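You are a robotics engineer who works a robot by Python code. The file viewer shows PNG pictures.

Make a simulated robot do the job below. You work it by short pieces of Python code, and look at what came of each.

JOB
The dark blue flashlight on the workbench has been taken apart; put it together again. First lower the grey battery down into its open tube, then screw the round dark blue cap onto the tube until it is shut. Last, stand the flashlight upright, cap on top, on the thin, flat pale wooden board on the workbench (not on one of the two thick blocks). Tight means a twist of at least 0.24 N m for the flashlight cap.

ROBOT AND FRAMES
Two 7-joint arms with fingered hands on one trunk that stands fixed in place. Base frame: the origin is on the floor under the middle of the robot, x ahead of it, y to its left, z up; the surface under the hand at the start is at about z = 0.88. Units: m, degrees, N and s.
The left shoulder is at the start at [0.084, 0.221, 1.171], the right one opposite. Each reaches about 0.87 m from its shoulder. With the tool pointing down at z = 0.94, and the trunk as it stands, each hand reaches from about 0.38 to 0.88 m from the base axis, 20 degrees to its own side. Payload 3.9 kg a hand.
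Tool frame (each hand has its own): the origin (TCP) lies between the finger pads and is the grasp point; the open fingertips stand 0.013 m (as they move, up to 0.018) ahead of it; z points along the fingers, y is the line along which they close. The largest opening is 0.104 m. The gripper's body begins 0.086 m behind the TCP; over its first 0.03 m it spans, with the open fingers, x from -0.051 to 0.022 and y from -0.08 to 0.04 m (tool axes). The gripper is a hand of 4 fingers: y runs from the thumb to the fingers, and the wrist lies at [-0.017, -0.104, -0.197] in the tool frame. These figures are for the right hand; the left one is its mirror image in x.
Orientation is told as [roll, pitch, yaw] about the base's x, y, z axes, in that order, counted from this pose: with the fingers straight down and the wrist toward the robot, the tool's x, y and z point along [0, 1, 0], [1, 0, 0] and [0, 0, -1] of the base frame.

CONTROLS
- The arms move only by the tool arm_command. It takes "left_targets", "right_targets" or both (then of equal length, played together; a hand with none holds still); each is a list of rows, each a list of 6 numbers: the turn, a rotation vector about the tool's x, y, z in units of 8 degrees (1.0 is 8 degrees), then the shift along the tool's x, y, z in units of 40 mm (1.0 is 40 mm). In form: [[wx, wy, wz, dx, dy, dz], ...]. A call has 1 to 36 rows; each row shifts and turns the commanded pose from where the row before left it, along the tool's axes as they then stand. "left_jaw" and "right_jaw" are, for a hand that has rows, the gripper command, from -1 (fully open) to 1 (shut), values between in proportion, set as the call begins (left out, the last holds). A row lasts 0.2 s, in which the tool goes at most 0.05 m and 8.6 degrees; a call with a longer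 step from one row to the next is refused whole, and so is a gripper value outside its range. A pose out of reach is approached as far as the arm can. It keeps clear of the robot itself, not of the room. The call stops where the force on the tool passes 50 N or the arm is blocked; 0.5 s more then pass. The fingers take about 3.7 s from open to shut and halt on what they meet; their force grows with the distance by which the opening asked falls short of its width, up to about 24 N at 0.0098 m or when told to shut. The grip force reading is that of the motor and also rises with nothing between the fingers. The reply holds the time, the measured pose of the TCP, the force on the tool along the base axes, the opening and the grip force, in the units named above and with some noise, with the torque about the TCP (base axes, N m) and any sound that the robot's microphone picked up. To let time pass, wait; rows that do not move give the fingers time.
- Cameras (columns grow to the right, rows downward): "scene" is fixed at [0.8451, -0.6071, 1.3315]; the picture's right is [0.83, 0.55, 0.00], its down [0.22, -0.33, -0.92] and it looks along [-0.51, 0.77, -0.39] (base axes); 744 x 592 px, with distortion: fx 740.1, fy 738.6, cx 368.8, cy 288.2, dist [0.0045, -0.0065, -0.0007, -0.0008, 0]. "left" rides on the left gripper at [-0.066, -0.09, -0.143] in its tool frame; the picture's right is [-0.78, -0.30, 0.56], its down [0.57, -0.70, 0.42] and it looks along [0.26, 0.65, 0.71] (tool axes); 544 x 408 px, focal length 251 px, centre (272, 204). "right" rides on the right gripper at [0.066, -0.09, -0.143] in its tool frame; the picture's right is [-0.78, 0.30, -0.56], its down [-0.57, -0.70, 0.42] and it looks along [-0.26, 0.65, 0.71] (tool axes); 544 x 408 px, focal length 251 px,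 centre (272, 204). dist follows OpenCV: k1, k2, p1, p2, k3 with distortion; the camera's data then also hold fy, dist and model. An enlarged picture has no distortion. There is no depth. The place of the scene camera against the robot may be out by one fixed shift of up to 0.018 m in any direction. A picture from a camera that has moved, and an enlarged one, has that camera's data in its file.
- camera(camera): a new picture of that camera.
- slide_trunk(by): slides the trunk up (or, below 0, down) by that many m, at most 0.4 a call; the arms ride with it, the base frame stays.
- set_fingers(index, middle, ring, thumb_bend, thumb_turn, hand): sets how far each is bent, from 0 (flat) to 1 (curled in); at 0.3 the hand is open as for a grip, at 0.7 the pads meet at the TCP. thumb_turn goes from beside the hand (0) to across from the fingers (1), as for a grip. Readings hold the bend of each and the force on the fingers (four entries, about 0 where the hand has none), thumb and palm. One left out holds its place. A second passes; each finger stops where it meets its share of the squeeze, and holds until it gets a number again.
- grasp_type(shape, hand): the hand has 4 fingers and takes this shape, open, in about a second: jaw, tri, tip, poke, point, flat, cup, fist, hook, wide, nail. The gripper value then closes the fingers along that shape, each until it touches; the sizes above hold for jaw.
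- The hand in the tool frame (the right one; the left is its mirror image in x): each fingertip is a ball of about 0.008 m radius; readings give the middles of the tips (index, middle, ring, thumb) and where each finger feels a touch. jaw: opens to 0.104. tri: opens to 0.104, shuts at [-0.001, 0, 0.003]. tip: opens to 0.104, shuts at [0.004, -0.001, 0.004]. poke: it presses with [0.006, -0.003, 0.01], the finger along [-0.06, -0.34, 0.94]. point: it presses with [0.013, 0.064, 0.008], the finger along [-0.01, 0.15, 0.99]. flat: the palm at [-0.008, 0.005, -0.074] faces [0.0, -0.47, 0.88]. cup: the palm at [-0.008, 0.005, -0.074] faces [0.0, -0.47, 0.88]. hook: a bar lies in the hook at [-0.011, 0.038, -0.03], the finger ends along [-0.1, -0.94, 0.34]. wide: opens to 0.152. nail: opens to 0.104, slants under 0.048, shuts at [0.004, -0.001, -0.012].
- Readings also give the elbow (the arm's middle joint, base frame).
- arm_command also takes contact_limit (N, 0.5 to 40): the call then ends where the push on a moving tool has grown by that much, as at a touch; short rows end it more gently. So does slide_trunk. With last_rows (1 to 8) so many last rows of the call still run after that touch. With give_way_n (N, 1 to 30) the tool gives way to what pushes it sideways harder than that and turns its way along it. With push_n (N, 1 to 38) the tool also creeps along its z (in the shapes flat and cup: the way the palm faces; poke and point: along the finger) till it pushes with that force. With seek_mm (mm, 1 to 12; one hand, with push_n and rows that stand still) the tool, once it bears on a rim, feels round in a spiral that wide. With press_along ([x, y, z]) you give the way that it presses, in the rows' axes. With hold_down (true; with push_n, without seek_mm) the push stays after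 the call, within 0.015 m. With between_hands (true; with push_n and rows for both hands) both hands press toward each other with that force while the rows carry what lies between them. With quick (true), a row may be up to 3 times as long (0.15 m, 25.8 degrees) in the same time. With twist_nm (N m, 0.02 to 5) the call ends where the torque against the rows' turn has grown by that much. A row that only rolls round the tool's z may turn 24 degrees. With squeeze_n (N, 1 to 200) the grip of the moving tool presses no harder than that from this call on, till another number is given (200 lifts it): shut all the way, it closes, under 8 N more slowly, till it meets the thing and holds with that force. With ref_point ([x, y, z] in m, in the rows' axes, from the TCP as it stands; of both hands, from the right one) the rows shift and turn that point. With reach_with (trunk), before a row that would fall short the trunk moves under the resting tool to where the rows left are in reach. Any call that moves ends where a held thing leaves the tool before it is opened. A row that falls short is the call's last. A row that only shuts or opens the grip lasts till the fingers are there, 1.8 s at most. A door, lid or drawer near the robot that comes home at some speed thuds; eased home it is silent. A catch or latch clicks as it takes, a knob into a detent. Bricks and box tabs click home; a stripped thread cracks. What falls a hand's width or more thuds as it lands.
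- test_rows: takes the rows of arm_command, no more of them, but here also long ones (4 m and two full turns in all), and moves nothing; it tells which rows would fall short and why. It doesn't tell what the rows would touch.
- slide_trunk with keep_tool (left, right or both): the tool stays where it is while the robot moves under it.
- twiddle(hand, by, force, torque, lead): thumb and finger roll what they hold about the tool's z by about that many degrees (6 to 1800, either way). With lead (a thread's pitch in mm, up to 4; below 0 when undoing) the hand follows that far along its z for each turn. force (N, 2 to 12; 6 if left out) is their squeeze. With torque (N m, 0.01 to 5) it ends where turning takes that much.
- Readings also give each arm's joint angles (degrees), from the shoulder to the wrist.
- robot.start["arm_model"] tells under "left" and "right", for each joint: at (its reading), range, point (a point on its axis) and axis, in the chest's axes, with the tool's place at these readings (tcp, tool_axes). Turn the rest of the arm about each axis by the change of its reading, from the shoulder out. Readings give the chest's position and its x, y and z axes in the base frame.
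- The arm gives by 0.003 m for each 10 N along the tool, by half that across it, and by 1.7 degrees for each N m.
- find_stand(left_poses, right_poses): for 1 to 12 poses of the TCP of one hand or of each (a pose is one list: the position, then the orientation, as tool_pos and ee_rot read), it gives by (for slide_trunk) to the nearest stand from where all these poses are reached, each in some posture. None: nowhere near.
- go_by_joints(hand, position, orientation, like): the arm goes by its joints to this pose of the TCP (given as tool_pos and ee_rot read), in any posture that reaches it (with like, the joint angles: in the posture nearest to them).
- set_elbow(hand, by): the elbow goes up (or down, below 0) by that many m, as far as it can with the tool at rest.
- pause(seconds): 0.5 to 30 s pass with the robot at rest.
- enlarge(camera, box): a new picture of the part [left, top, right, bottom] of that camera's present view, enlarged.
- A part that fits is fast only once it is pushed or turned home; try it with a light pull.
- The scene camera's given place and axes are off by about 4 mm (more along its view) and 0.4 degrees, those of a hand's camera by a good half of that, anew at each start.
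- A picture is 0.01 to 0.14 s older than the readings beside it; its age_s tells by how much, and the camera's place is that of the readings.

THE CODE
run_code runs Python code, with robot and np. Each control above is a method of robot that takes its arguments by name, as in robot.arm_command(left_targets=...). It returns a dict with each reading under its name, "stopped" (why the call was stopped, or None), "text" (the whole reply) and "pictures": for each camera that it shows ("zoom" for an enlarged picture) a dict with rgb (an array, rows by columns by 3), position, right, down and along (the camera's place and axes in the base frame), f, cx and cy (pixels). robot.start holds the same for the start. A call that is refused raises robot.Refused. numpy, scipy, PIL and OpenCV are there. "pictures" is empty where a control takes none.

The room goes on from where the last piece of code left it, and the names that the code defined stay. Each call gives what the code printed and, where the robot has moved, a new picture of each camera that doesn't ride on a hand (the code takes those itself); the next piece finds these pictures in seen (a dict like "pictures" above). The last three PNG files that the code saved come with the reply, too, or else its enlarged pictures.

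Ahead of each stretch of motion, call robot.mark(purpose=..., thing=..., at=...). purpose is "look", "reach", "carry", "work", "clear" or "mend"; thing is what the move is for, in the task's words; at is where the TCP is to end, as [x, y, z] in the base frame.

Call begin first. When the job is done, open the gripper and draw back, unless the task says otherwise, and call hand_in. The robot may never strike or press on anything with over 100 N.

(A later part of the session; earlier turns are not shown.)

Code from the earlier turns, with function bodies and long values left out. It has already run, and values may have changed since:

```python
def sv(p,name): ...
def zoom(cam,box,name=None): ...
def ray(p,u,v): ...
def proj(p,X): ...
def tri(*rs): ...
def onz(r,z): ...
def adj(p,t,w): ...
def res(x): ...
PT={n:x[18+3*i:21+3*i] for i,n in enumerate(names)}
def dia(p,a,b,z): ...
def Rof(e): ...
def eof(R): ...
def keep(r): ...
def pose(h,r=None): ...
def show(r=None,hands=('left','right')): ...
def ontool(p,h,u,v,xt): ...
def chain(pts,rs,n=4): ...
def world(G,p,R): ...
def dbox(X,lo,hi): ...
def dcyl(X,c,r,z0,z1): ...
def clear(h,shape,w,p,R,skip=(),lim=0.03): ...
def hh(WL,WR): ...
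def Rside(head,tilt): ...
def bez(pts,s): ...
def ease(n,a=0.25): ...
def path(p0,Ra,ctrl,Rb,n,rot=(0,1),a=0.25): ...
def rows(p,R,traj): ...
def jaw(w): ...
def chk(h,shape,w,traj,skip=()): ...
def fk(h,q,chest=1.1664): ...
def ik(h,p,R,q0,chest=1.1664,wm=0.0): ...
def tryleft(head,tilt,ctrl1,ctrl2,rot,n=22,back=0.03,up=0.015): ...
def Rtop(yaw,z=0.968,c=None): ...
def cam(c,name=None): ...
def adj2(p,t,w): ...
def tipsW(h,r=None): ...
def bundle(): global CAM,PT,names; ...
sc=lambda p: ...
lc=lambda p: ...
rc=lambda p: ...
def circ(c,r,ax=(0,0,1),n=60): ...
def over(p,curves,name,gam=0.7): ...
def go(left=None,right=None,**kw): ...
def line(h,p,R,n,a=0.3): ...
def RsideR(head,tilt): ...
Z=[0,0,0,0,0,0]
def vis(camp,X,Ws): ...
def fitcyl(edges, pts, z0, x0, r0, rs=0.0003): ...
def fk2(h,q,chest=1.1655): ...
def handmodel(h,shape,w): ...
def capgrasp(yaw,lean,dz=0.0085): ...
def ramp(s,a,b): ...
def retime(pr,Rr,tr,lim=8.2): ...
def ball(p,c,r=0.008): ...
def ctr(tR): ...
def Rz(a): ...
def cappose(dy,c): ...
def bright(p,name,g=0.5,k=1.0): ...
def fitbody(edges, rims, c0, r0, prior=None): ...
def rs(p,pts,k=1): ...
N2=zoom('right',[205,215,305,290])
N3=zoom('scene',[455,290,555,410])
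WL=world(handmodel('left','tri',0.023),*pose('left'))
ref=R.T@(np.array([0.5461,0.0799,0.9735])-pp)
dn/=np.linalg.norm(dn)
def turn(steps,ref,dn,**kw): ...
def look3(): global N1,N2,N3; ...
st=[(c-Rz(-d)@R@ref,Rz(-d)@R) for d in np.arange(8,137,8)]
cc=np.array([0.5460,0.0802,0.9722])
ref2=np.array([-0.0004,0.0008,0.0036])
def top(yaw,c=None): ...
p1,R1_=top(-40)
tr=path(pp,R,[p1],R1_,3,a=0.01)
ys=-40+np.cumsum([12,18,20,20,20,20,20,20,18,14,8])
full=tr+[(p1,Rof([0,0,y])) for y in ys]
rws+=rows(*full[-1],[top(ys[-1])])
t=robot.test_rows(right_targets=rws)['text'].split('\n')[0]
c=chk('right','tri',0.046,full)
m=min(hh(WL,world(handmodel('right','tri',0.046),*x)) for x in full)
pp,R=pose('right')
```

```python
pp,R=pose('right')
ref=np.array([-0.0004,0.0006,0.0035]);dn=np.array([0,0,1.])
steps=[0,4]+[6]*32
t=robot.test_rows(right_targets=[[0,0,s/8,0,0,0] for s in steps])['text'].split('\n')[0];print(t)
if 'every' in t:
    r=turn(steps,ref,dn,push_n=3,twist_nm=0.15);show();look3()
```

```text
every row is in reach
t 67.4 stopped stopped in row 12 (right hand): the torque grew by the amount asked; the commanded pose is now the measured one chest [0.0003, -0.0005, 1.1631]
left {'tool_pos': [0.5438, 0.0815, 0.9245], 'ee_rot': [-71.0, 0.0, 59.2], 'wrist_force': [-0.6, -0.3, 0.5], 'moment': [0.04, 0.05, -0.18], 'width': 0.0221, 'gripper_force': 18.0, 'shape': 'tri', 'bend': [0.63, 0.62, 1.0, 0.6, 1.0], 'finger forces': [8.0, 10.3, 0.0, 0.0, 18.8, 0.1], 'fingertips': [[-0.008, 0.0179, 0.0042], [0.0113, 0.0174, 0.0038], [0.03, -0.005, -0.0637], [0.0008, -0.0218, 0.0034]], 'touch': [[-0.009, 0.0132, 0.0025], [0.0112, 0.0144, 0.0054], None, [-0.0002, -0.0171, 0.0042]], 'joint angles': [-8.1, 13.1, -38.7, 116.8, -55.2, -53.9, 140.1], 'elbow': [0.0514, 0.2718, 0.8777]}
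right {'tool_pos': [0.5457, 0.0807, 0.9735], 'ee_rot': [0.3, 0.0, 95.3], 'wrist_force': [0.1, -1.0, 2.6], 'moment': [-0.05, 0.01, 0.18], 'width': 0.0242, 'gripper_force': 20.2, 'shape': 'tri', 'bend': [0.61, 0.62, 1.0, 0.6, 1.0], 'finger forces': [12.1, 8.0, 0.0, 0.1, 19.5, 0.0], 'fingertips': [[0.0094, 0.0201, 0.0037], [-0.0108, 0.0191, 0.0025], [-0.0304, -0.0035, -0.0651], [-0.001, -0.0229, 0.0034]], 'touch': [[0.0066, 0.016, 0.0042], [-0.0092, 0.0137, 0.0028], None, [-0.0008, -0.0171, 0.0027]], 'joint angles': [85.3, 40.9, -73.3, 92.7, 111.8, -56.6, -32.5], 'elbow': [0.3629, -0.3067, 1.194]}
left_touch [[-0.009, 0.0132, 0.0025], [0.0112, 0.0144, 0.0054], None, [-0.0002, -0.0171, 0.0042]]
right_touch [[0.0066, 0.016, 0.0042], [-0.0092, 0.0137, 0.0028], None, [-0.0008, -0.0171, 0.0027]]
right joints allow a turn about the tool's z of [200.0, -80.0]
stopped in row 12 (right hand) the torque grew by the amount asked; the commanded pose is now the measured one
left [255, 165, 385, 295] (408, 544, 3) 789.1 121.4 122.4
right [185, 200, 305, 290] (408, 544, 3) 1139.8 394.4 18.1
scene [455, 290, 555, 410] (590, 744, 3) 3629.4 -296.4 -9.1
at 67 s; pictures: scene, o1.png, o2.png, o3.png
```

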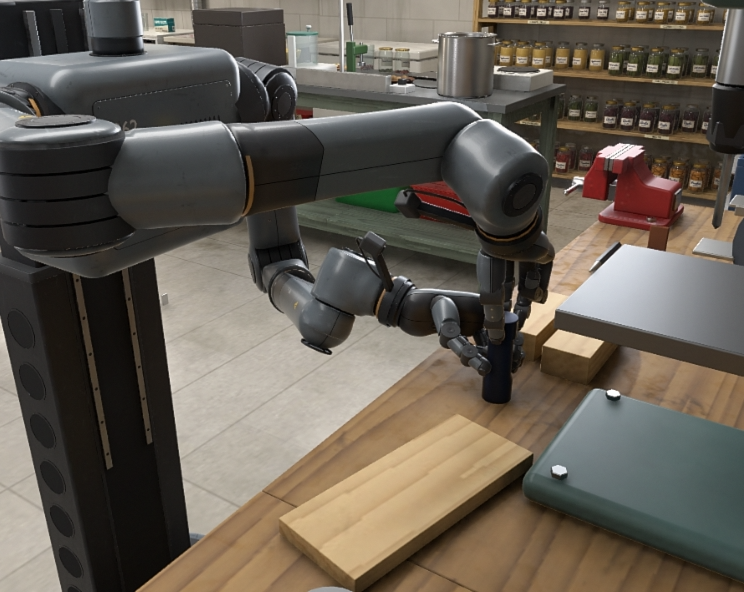

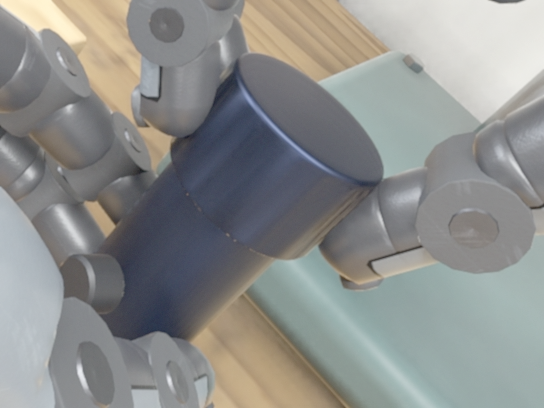

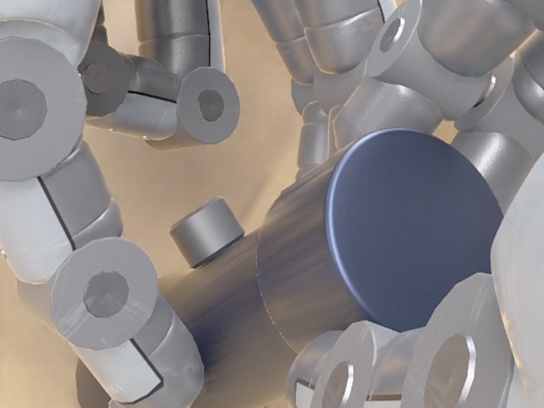

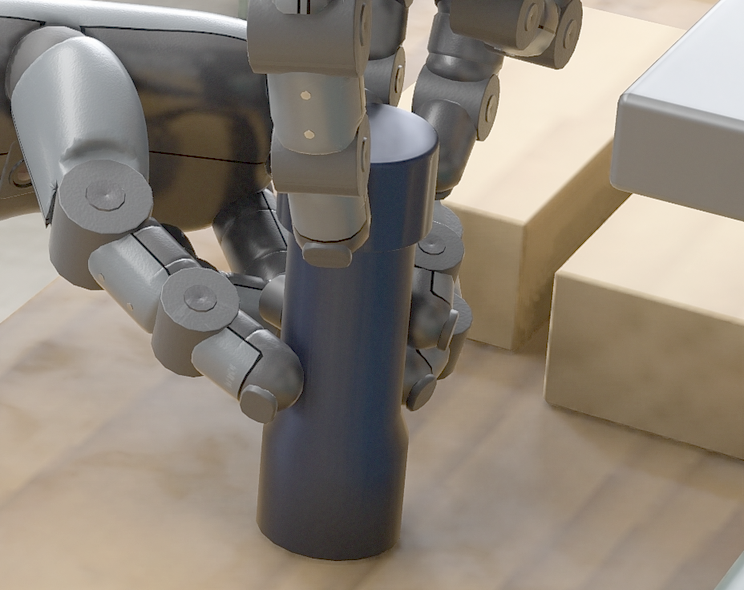

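```python
r=turn([2]*11,ref,dn,push_n=3,twist_nm=0.13);show();look3()
```

```text
t 70.2 stopped stopped in row 7 (right hand): the torque grew by the amount asked; the commanded pose is now the measured one chest [-0.0, -0.0004, 1.1631]
left {'tool_pos': [0.5412, 0.0833, 0.9268], 'ee_rot': [-70.8, -0.2, 58.6], 'wrist_force': [-0.9, 1.4, 0.8], 'moment': [0.03, 0.04, -0.31], 'width': 0.0221, 'gripper_force': 17.8, 'shape': 'tri', 'bend': [0.62, 0.63, 1.0, 0.6, 1.0], 'finger forces': [10.3, 8.7, 0.1, 0.0, 19.7, 0.0], 'fingertips': [[-0.008, 0.0179, 0.0042], [0.0109, 0.0185, 0.0028], [0.03, -0.005, -0.0637], [0.0008, -0.0218, 0.0034]], 'touch': [[-0.0078, 0.0142, 0.0025], [0.0101, 0.0132, 0.0051], None, [0.0001, -0.0173, 0.0051]], 'joint angles': [-8.3, 13.7, -38.6, 117.3, -54.5, -53.3, 139.5], 'elbow': [0.0477, 0.2754, 0.88]}
right {'tool_pos': [0.5447, 0.0793, 0.9736], 'ee_rot': [0.1, 0.4, 83.9], 'wrist_force': [-0.3, -1.9, 1.2], 'moment': [-0.05, 0.0, 0.33], 'width': 0.0241, 'gripper_force': 20.1, 'shape': 'tri', 'bend': [0.61, 0.62, 1.0, 0.6, 1.0], 'finger forces': [13.1, 7.8, 0.0, 0.0, 20.0, 0.0], 'fingertips': [[0.0094, 0.0201, 0.0037], [-0.0108, 0.0191, 0.0025], [-0.0304, -0.0035, -0.0651], [0.0001, -0.0234, 0.0028]], 'touch': [[0.0062, 0.016, 0.0043], [-0.0093, 0.0136, 0.0036], None, [-0.0001, -0.0184, 0.0035]], 'joint angles': [87.0, 44.2, -77.2, 99.3, 103.7, -49.5, -15.4], 'elbow': [0.3577, -0.3218, 1.2044]}
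left_touch [[-0.0078, 0.0142, 0.0025], [0.0101, 0.0132, 0.0051], None, [0.0001, -0.0173, 0.0051]]
right_touch [[0.0062, 0.016, 0.0043], [-0.0093, 0.0136, 0.0036], None, [-0.0001, -0.0184, 0.0035]]
right joints allow a turn about the tool's z of [190.0, -90.0]
stopped in row 7 (right hand) the torque grew by the amount asked; the commanded pose is now the measured one
left [255, 165, 385, 295] (408, 544, 3) 789.1 121.4 122.4
right [185, 200, 305, 290] (408, 544, 3) 1139.8 394.4 18.1
scene [455, 290, 555, 410] (590, 744, 3) 3629.4 -296.4 -9.1
at 70 s; pictures: scene, o1.png, o2.png, o3.png
```

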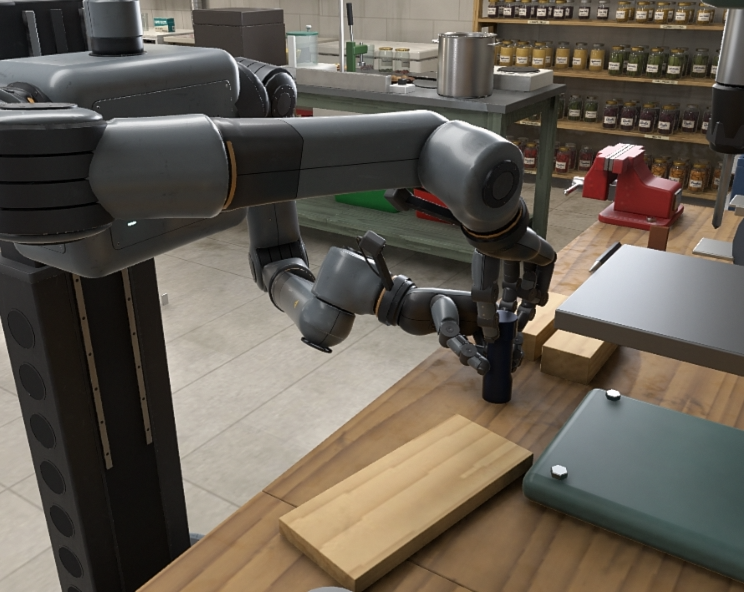

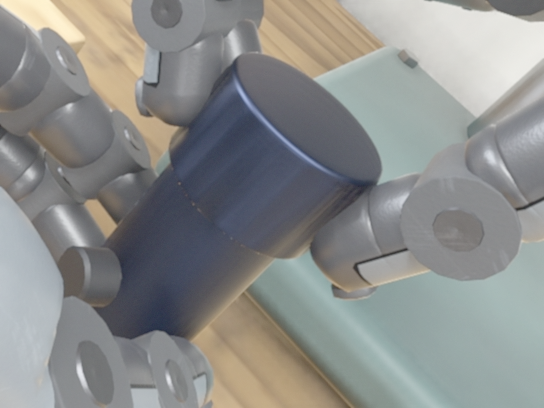

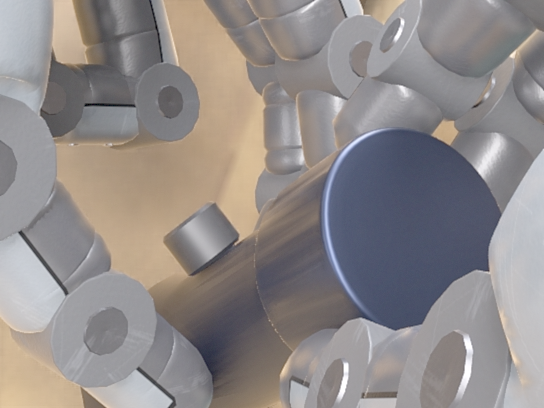

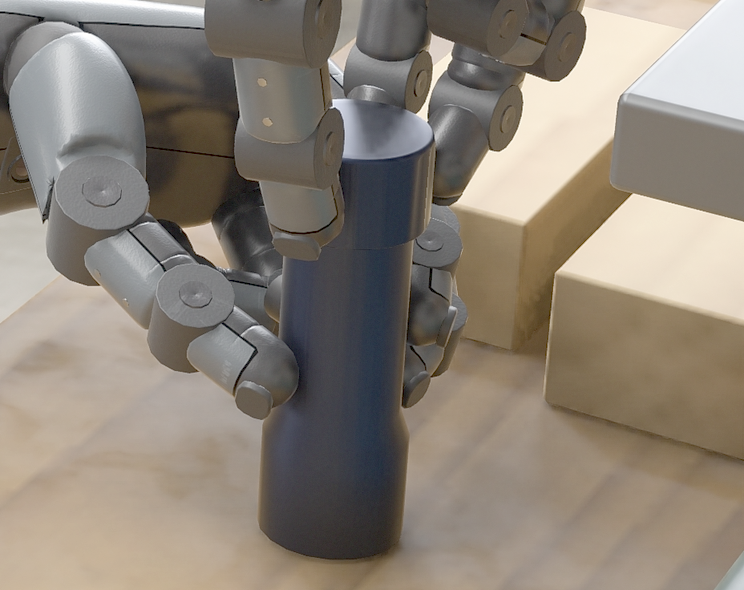

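```python
pl,Rl=pose('left');pr,Rr=pose('right')
BC=np.mean([PT[k] for k in ['c1','c2','c3','c4']],0);print(BC)
PLo=pl+[-0.055,0.10,0.075]
tl=path(pl,Rl,[pl-Rl[:,2]*0.055,pl+[-0.055,0.055,0.055],PLo],Rl,10)
PE=np.array([BC[0],BC[1],pr[2]+0.0175+0.006])
tr=[(pr,Rr)]*4+path(pr,Rr,[pr+[0,0,0.06],pr+[0.003,-0.04,0.055],PE+[0,0.01,0.035],PE],Rr,14)
tl+= [tl[-1]]*(len(tr)-len(tl))
t=robot.test_rows(left_targets=rows(pl,Rl,tl),right_targets=rows(pr,Rr,tr))['text'].split('\n')[0]
print(t,chk('left','tri',0.048,tl),chk('right','tri',0.026,tr),min(hh(world(handmodel('left','tri',0.048),*a),world(handmodel('right','tri',0.026),*b)) for a,b in zip(tl,tr)))
print([(round(p[1],3),round(p[2]-pr[2]+0.88,3)) for p,_ in tr])
if 'every' in t:
    robot.mark(purpose='clear',thing='flashlight tube',at=[float(v) for v in PLo])
    r=keep(robot.arm_command(left_targets=[Z],left_jaw=jaw(0.048)));show()
    robot.mark(purpose='carry',thing='flashlight',at=[float(v) for v in PE-[0,0,0.006]])
    r=keep(robot.arm_command(left_targets=rows(pl,Rl,tl),right_targets=rows(pr,Rr,tr)));show()
    Q1=zoom('scene',[340,370,480,520]);Q2=zoom('right',[150,195,310,315]);Q3=cam('left')
    bright(Q1,'o1.png');bright(Q2,'o2.png');bright(Q3,'o3.png')
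```

```text
[ 0.55783276 -0.13060241  0.89713179]
every row is in reach {'bench': (13, 'ring', 0), 'blockA': (15, 'middle', 0), 'blockB': (11, 'middle', 1), 'tube': (9, 'thumb', 0), 'button': (11, 'thumb', 1)} {'tube': (-2, 'thumb', 0), 'button': (27, 'index', 0), 'dtable': (48, 'ring', 14)} (15, 'index', 'index')
[(np.float64(0.079), np.float64(0.88)), (np.float64(0.079), np.float64(0.88)), (np.float64(0.079), np.float64(0.88)), (np.float64(0.079), np.float64(0.88)), (np.float64(0.079), np.float64(0.886)), (np.float64(0.077), np.float64(0.898)), (np.float64(0.069), np.float64(0.913)), (np.float64(0.05), np.float64(0.924)), (np.float64(0.029), np.float64(0.929)), (np.float64(0.007), np.float64(0.931)), (np.float64(-0.015), np.float64(0.932)), (np.float64(-0.036), np.float64(0.931)), (np.float64(-0.058), np.float64(0.929)), (np.float64(-0.08), np.float64(0.927)), (np.float64(-0.101), np.float64(0.922)), (np.float64(-0.118), np.float64(0.916)), (np.float64(-0.128), np.float64(0.908)), (np.float64(-0.131), np.float64(0.904))]
t 71.9 stopped None chest [0.0002, -0.0006, 1.1631]
left {'tool_pos': [0.5424, 0.0822, 0.9266], 'ee_rot': [-70.9, -0.1, 59.0], 'wrist_force': [0.4, -0.6, 0.0], 'mean force': [-0.38, -0.18, 0.17], 'moment': [-0.01, 0.0, 0.0], 'width': 0.0474, 'gripper_force': 0.1, 'shape': 'tri', 'bend': [0.52, 0.52, 0.95, 0.52, 1.0], 'finger forces': [0.0, 0.0, 0.0, 0.1, 0.0, 0.0], 'fingertips': [[-0.01, 0.0309, 0.0049], [0.0107, 0.0322, 0.0036], [0.0299, -0.0064, -0.0542], [-0.0001, -0.0326, 0.0026]], 'joint angles': [-8.3, 13.3, -38.7, 117.0, -55.1, -53.7, 139.9], 'elbow': [0.0492, 0.27, 0.8786]}
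right {'tool_pos': [0.5451, 0.0794, 0.9736], 'ee_rot': [0.1, 0.3, 83.4], 'wrist_force': [1.1, 0.2, 1.4], 'mean force': [0.35, -0.34, 0.94], 'moment': [0.02, 0.01, -0.01], 'width': 0.0249, 'gripper_force': 13.4, 'shape': 'tri', 'bend': [0.6, 0.62, 1.0, 0.6, 1.0], 'finger forces': [8.1, 6.8, 0.1, 0.0, 14.3, 0.1], 'fingertips': [[0.009, 0.0208, 0.004], [-0.0118, 0.0176, 0.004], [-0.0304, -0.0035, -0.0651], [0.0018, -0.0222, 0.0031]], 'touch': [[0.0074, 0.0167, 0.0035], [-0.0082, 0.0147, 0.0043], None, [0.0018, -0.0171, 0.0026]], 'joint angles': [87.1, 44.3, -77.4, 99.5, 103.3, -49.2, -14.6], 'elbow': [0.3608, -0.3173, 1.206]}
left_mean force [-0.38, -0.18, 0.17]
right_mean force [0.35, -0.34, 0.94]
right_touch [[0.0074, 0.0167, 0.0035], [-0.0082, 0.0147, 0.0043], None, [0.0018, -0.0171, 0.0026]]
left joints allow a turn about the tool's z of [290.0, -40.0]
t 75.9 stopped None chest [0.0002, -0.0008, 1.1635]
left {'tool_pos': [0.4862, 0.181, 1.0016], 'ee_rot': [-70.9, -0.1, 59.0], 'wrist_force': [0.3, 0.7, 1.6], 'moment': [-0.01, -0.02, 0.02], 'width': 0.0474, 'gripper_force': 0.1, 'shape': 'tri', 'bend': [0.52, 0.52, 0.95, 0.52, 1.0], 'finger forces': [0.0, 0.0, 0.0, 0.1, 0.1, 0.0], 'fingertips': [[-0.01, 0.0309, 0.0049], [0.0107, 0.0322, 0.0036], [0.0299, -0.0064, -0.0542], [-0.0001, -0.0326, 0.0026]], 'joint angles': [-19.7, 26.3, -28.3, 141.9, -38.9, -55.8, 128.7], 'elbow': [-0.0093, 0.3364, 0.9064]}
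right {'tool_pos': [0.5562, -0.1287, 0.9962], 'ee_rot': [0.1, 0.3, 83.4], 'wrist_force': [0.1, 0.2, -1.6], 'moment': [-0.02, -0.01, -0.02], 'width': 0.0242, 'gripper_force': 20.4, 'shape': 'tri', 'bend': [0.6, 0.62, 1.0, 0.6, 1.0], 'finger forces': [11.0, 9.2, 0.0, 0.1, 19.1, 0.0], 'fingertips': [[0.009, 0.0208, 0.004], [-0.0111, 0.0184, 0.0031], [-0.0304, -0.0035, -0.0651], [-0.0009, -0.022, 0.0035]], 'touch': [[0.007, 0.016, 0.0037], [-0.0097, 0.0135, 0.0039], None, [-0.0004, -0.017, 0.0031]], 'joint angles': [76.8, 72.2, -67.6, 105.6, 119.5, -60.0, -39.5], 'elbow': [0.2777, -0.4425, 1.2115]}
right_touch [[0.007, 0.016, 0.0037], [-0.0097, 0.0135, 0.0039], None, [-0.0004, -0.017, 0.0031]]
left joints allow a turn about the tool's z of [160.0, -10.0]
right joints allow a turn about the tool's z of [190.0, -150.0]
scene [340, 370, 480, 520] (590, 744, 3) 2903.5 210.1 -321.7
right [150, 195, 310, 315] (408, 544, 3) 854.8 414.8 30.6
at 76 s; pictures: scene, o1.png, o2.png, o3.png
```

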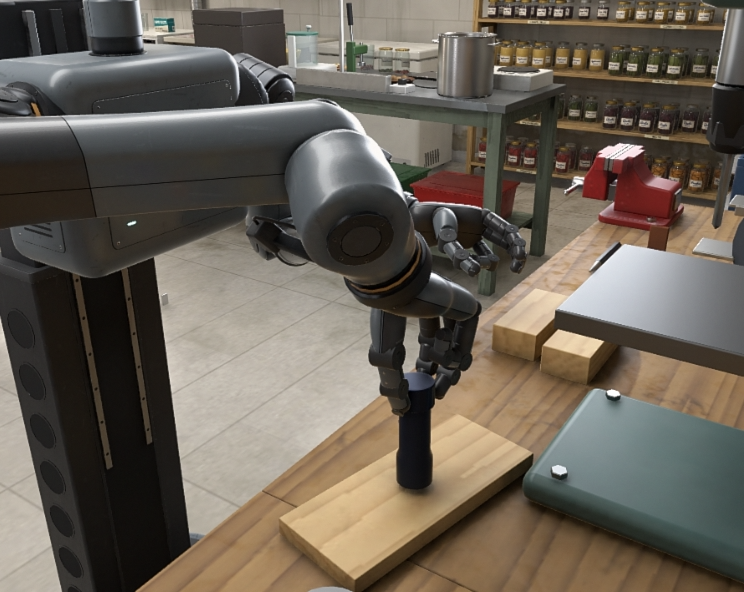

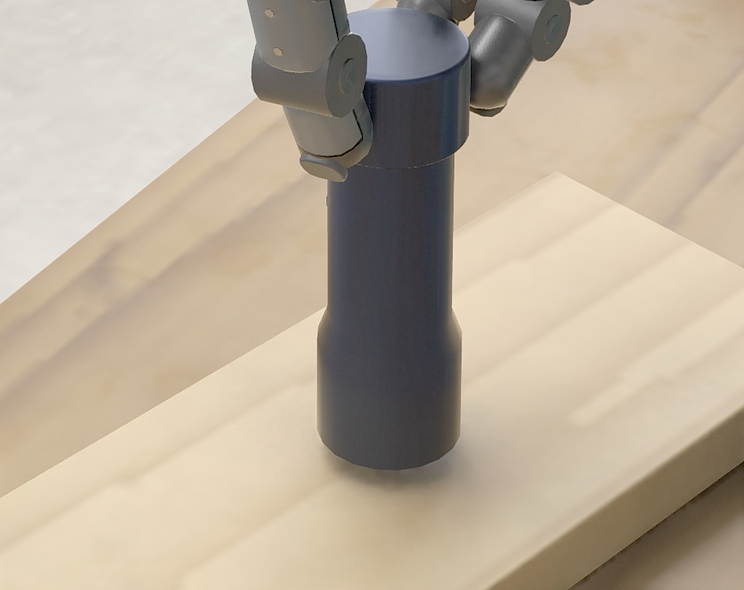

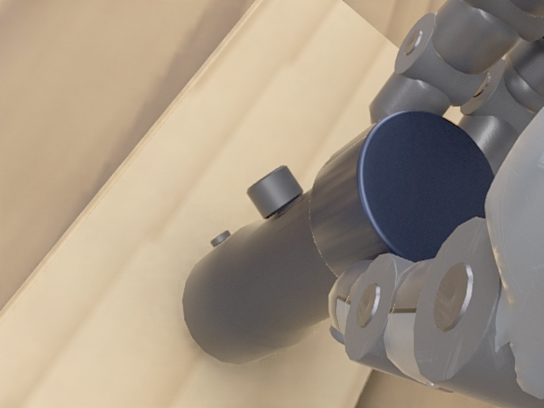

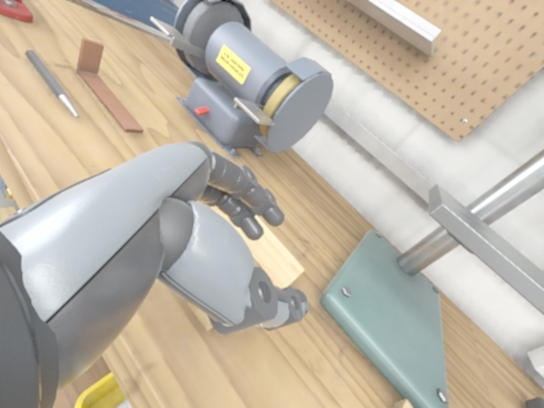

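```python
a=tri(ray(sc(Q1),389,427),ray(rc(Q2),236,305));b=tri(ray(sc(Q1),397,45),ray(rc(Q2),427,186))
d=b[0]-a[0];print(a,b,np.degrees(d[:2]/d[2]))
if np.degrees(np.linalg.norm(d[:2])/d[2])<3.5:
    pp,R=pose('right')
    r=go(right=[(pp-[0,0,d],R) for d in [0.0015,0.003,0.004,0.005,0.0058,0.0066,0.0074,0.0082,0.009]],contact_limit=2.5);show(hands=['right'])
    Q1=zoom('scene',[340,370,480,520]);bright(Q1,'o1.png',0.7)
```

```text
(array([ 0.5579, -0.1309,  0.9024]), [0.0006, 0.0006]) (array([ 0.5553, -0.1266,  1.0031]), [0.0009, 0.0009]) [-1.47933492  2.44659237]
t 77.6 stopped stopped in row 6 (right hand): the force on the tool changed by as much as was asked; the commanded pose now lies on the row's line, as far along as the tool got chest [-0.0, -0.0007, 1.1635]
right {'tool_pos': [0.558, -0.1306, 0.9915], 'ee_rot': [0.1, 0.3, 83.4], 'wrist_force': [0.0, 0.0, 1.3], 'moment': [0.02, 0.03, -0.01], 'width': 0.0246, 'gripper_force': 20.3, 'shape': 'tri', 'bend': [0.6, 0.62, 1.0, 0.6, 1.0], 'finger forces': [11.5, 8.4, 0.1, 0.1, 19.2, 0.0], 'fingertips': [[0.009, 0.0208, 0.004], [-0.0117, 0.0182, 0.0036], [-0.0304, -0.0035, -0.0651], [0.0017, -0.0236, 0.0025]], 'touch': [[0.0062, 0.0166, 0.0041], [-0.0082, 0.0137, 0.0029], None, [0.001, -0.0168, 0.0025]], 'joint angles': [76.3, 71.9, -67.7, 105.3, 119.2, -59.9, -40.0], 'elbow': [0.2787, -0.4409, 1.2119]}
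right_touch [[0.0062, 0.0166, 0.0041], [-0.0082, 0.0137, 0.0029], None, [0.001, -0.0168, 0.0025]]
right joints allow a turn about the tool's z of [190.0, -150.0]
stopped in row 6 (right hand) the force on the tool changed by as much as was asked; the commanded pose now lies on the row's line, as far along as the tool got
scene [340, 370, 480, 520] (590, 744, 3) 2903.5 210.1 -321.7
at 78 s; pictures: scene, o1.png
```

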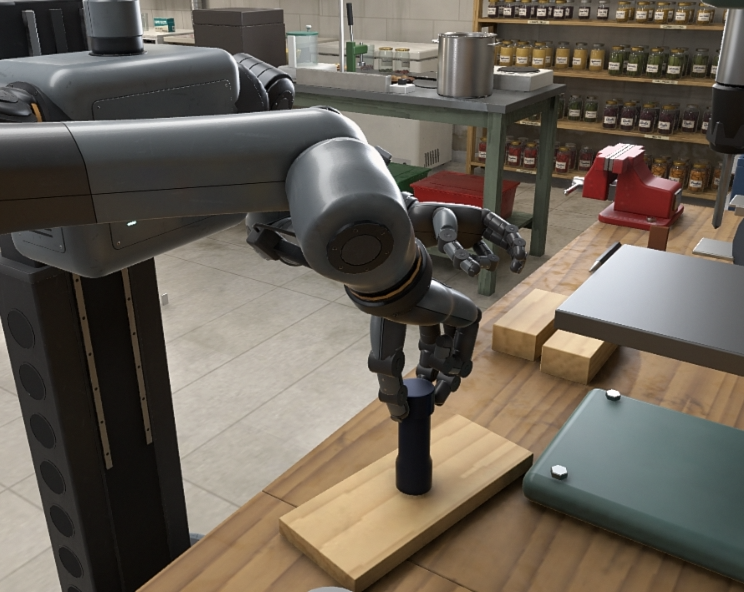

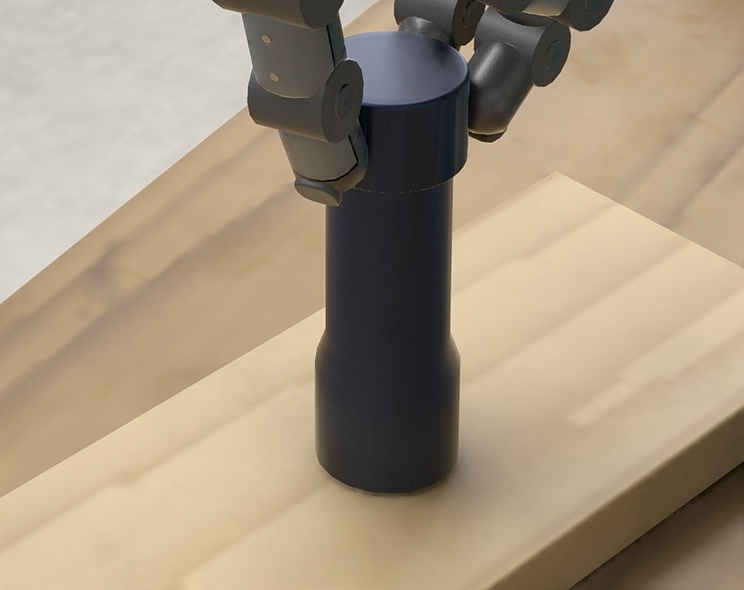

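```python
pp,R=pose('right')
end=pp+[-0.02,-0.06,0.12]
tr=path(pp,R,[pp+[0,0,0.06],pp+[0,-0.01,0.1],end],R,8)
t=robot.test_rows(right_targets=rows(pp,R,tr))['text'].split('\n')[0];print(t,chk('right','tri',0.09,tr))
robot.mark(purpose='clear',thing='flashlight',at=[float(v) for v in end])
r=keep(robot.arm_command(right_targets=[Z],right_jaw=jaw(0.052)));show(hands=['right'])
if 'every' in t and r['right_width']>0.045:
    r=keep(robot.arm_command(right_targets=rows(pp,R,tr),left_targets=[Z]*len(tr),right_jaw=-1,left_jaw=-1));show()
Q1=zoom('scene',[340,365,480,515]);Q2=cam('right')
bright(Q1,'o1.png',0.6);sv(Q2,'o2.png')
u,v=proj(Q2,[0.558,-0.13,0.95])[0];print(u,v)
Q3=zoom('right',[int(u-60),int(v-45),int(u+60),int(v+45)]);bright(Q3,'o3.png',0.7)
```

```text
every row is in reach {}
t 79.1 stopped None chest [0.0001, -0.0006, 1.1635]
right {'tool_pos': [0.5579, -0.1304, 0.9911], 'ee_rot': [0.1, 0.3, 83.4], 'wrist_force': [0.5, -0.6, -0.2], 'mean force': [0.25, -0.3, 0.38], 'moment': [0.01, -0.02, 0.04], 'width': 0.0519, 'gripper_force': 0.0, 'shape': 'tri', 'bend': [0.5, 0.5, 0.95, 0.49, 1.0], 'finger forces': [0.0, 0.0, 0.1, 0.0, 0.1, 0.1], 'fingertips': [[0.0097, 0.0334, 0.004], [-0.0112, 0.0329, 0.0045], [-0.0304, -0.0076, -0.054], [0.0002, -0.0357, 0.0032]], 'joint angles': [76.3, 71.9, -67.7, 105.3, 119.2, -59.8, -40.0], 'elbow': [0.2787, -0.4409, 1.2119]}
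left_mean force [0.26, -0.02, 0.01]
right_mean force [0.25, -0.3, 0.38]
right joints allow a turn about the tool's z of [190.0, -150.0]
t 81.2 stopped None chest [0.0004, -0.0001, 1.163]
left {'tool_pos': [0.4861, 0.1812, 1.0017], 'ee_rot': [-70.9, -0.1, 59.0], 'wrist_force': [0.5, 0.8, 0.2], 'moment': [0.02, 0.02, 0.02], 'width': 0.0962, 'gripper_force': 0.0, 'shape': 'tri', 'bend': [0.32, 0.3, 0.95, 0.34, 0.98], 'finger forces': [0.0, 0.1, 0.1, 0.0, 0.1, 0.0], 'fingertips': [[-0.012, 0.0567, 0.0043], [0.0109, 0.06, 0.0035], [0.0299, -0.0064, -0.0542], [-0.0002, -0.0602, 0.0016]], 'joint angles': [-19.6, 26.3, -28.3, 142.0, -38.8, -56.0, 128.6], 'elbow': [-0.0095, 0.3335, 0.9073]}
right {'tool_pos': [0.5359, -0.1905, 1.1107], 'ee_rot': [0.1, 0.3, 83.4], 'wrist_force': [-0.5, 0.9, -0.6], 'moment': [0.01, -0.02, 0.02], 'width': 0.103, 'gripper_force': 0.0, 'shape': 'tri', 'bend': [0.32, 0.3, 0.95, 0.3, 0.98], 'finger forces': [0.0, 0.1, 0.0, 0.1, 0.0, 0.0], 'fingertips': [[0.0122, 0.0562, 0.0042], [-0.0108, 0.0585, 0.0046], [-0.0304, -0.0076, -0.054], [-0.0005, -0.0604, 0.0008]], 'joint angles': [82.7, 82.2, -59.9, 103.3, 130.4, -74.4, -41.8], 'elbow': [0.237, -0.4582, 1.2515]}
left joints allow a turn about the tool's z of [160.0, -10.0]
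right joints allow a turn about the tool's z of [230.0, -130.0]
scene [340, 365, 480, 515] (590, 744, 3) 2903.5 210.1 -302.0
226.3214069705038 253.75227672577722
right [166, 208, 286, 298] (408, 544, 3) 1139.8 480.5 -18.1
at 82 s; pictures: scene, o1.png, o2.png, o3.png
```

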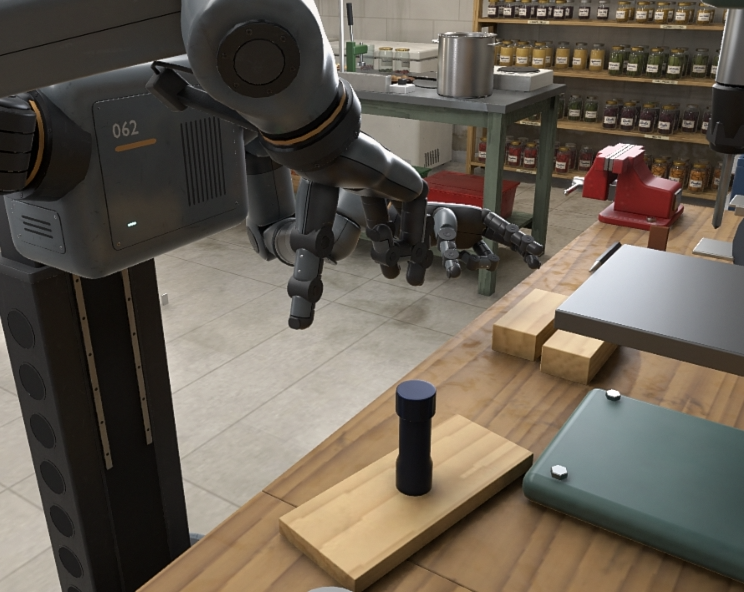

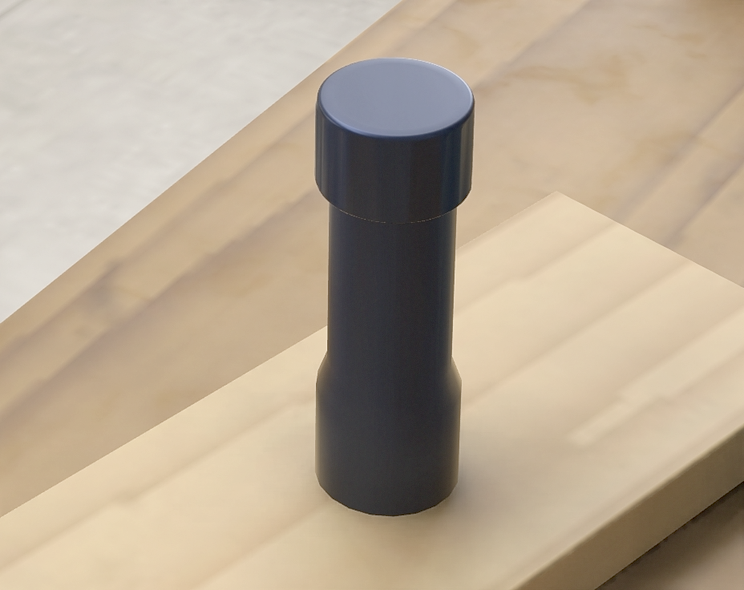

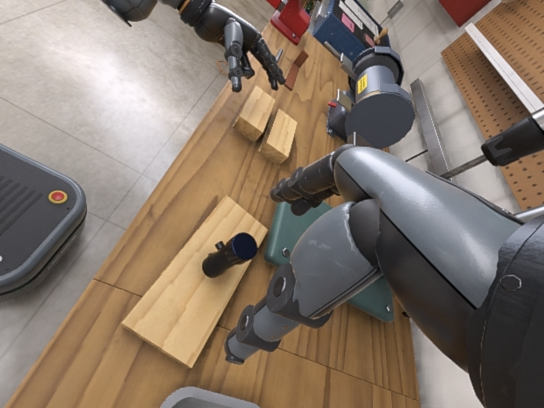

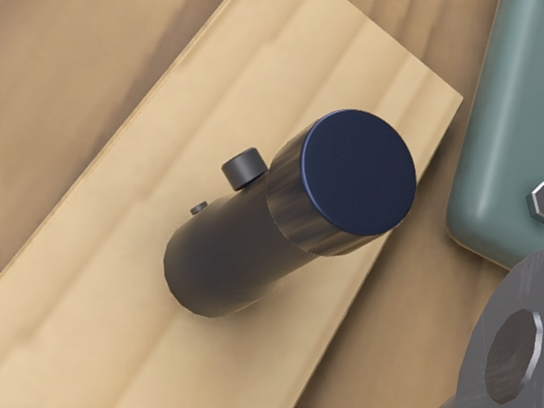

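Request:
hand_in()

```text
Handed in.
```

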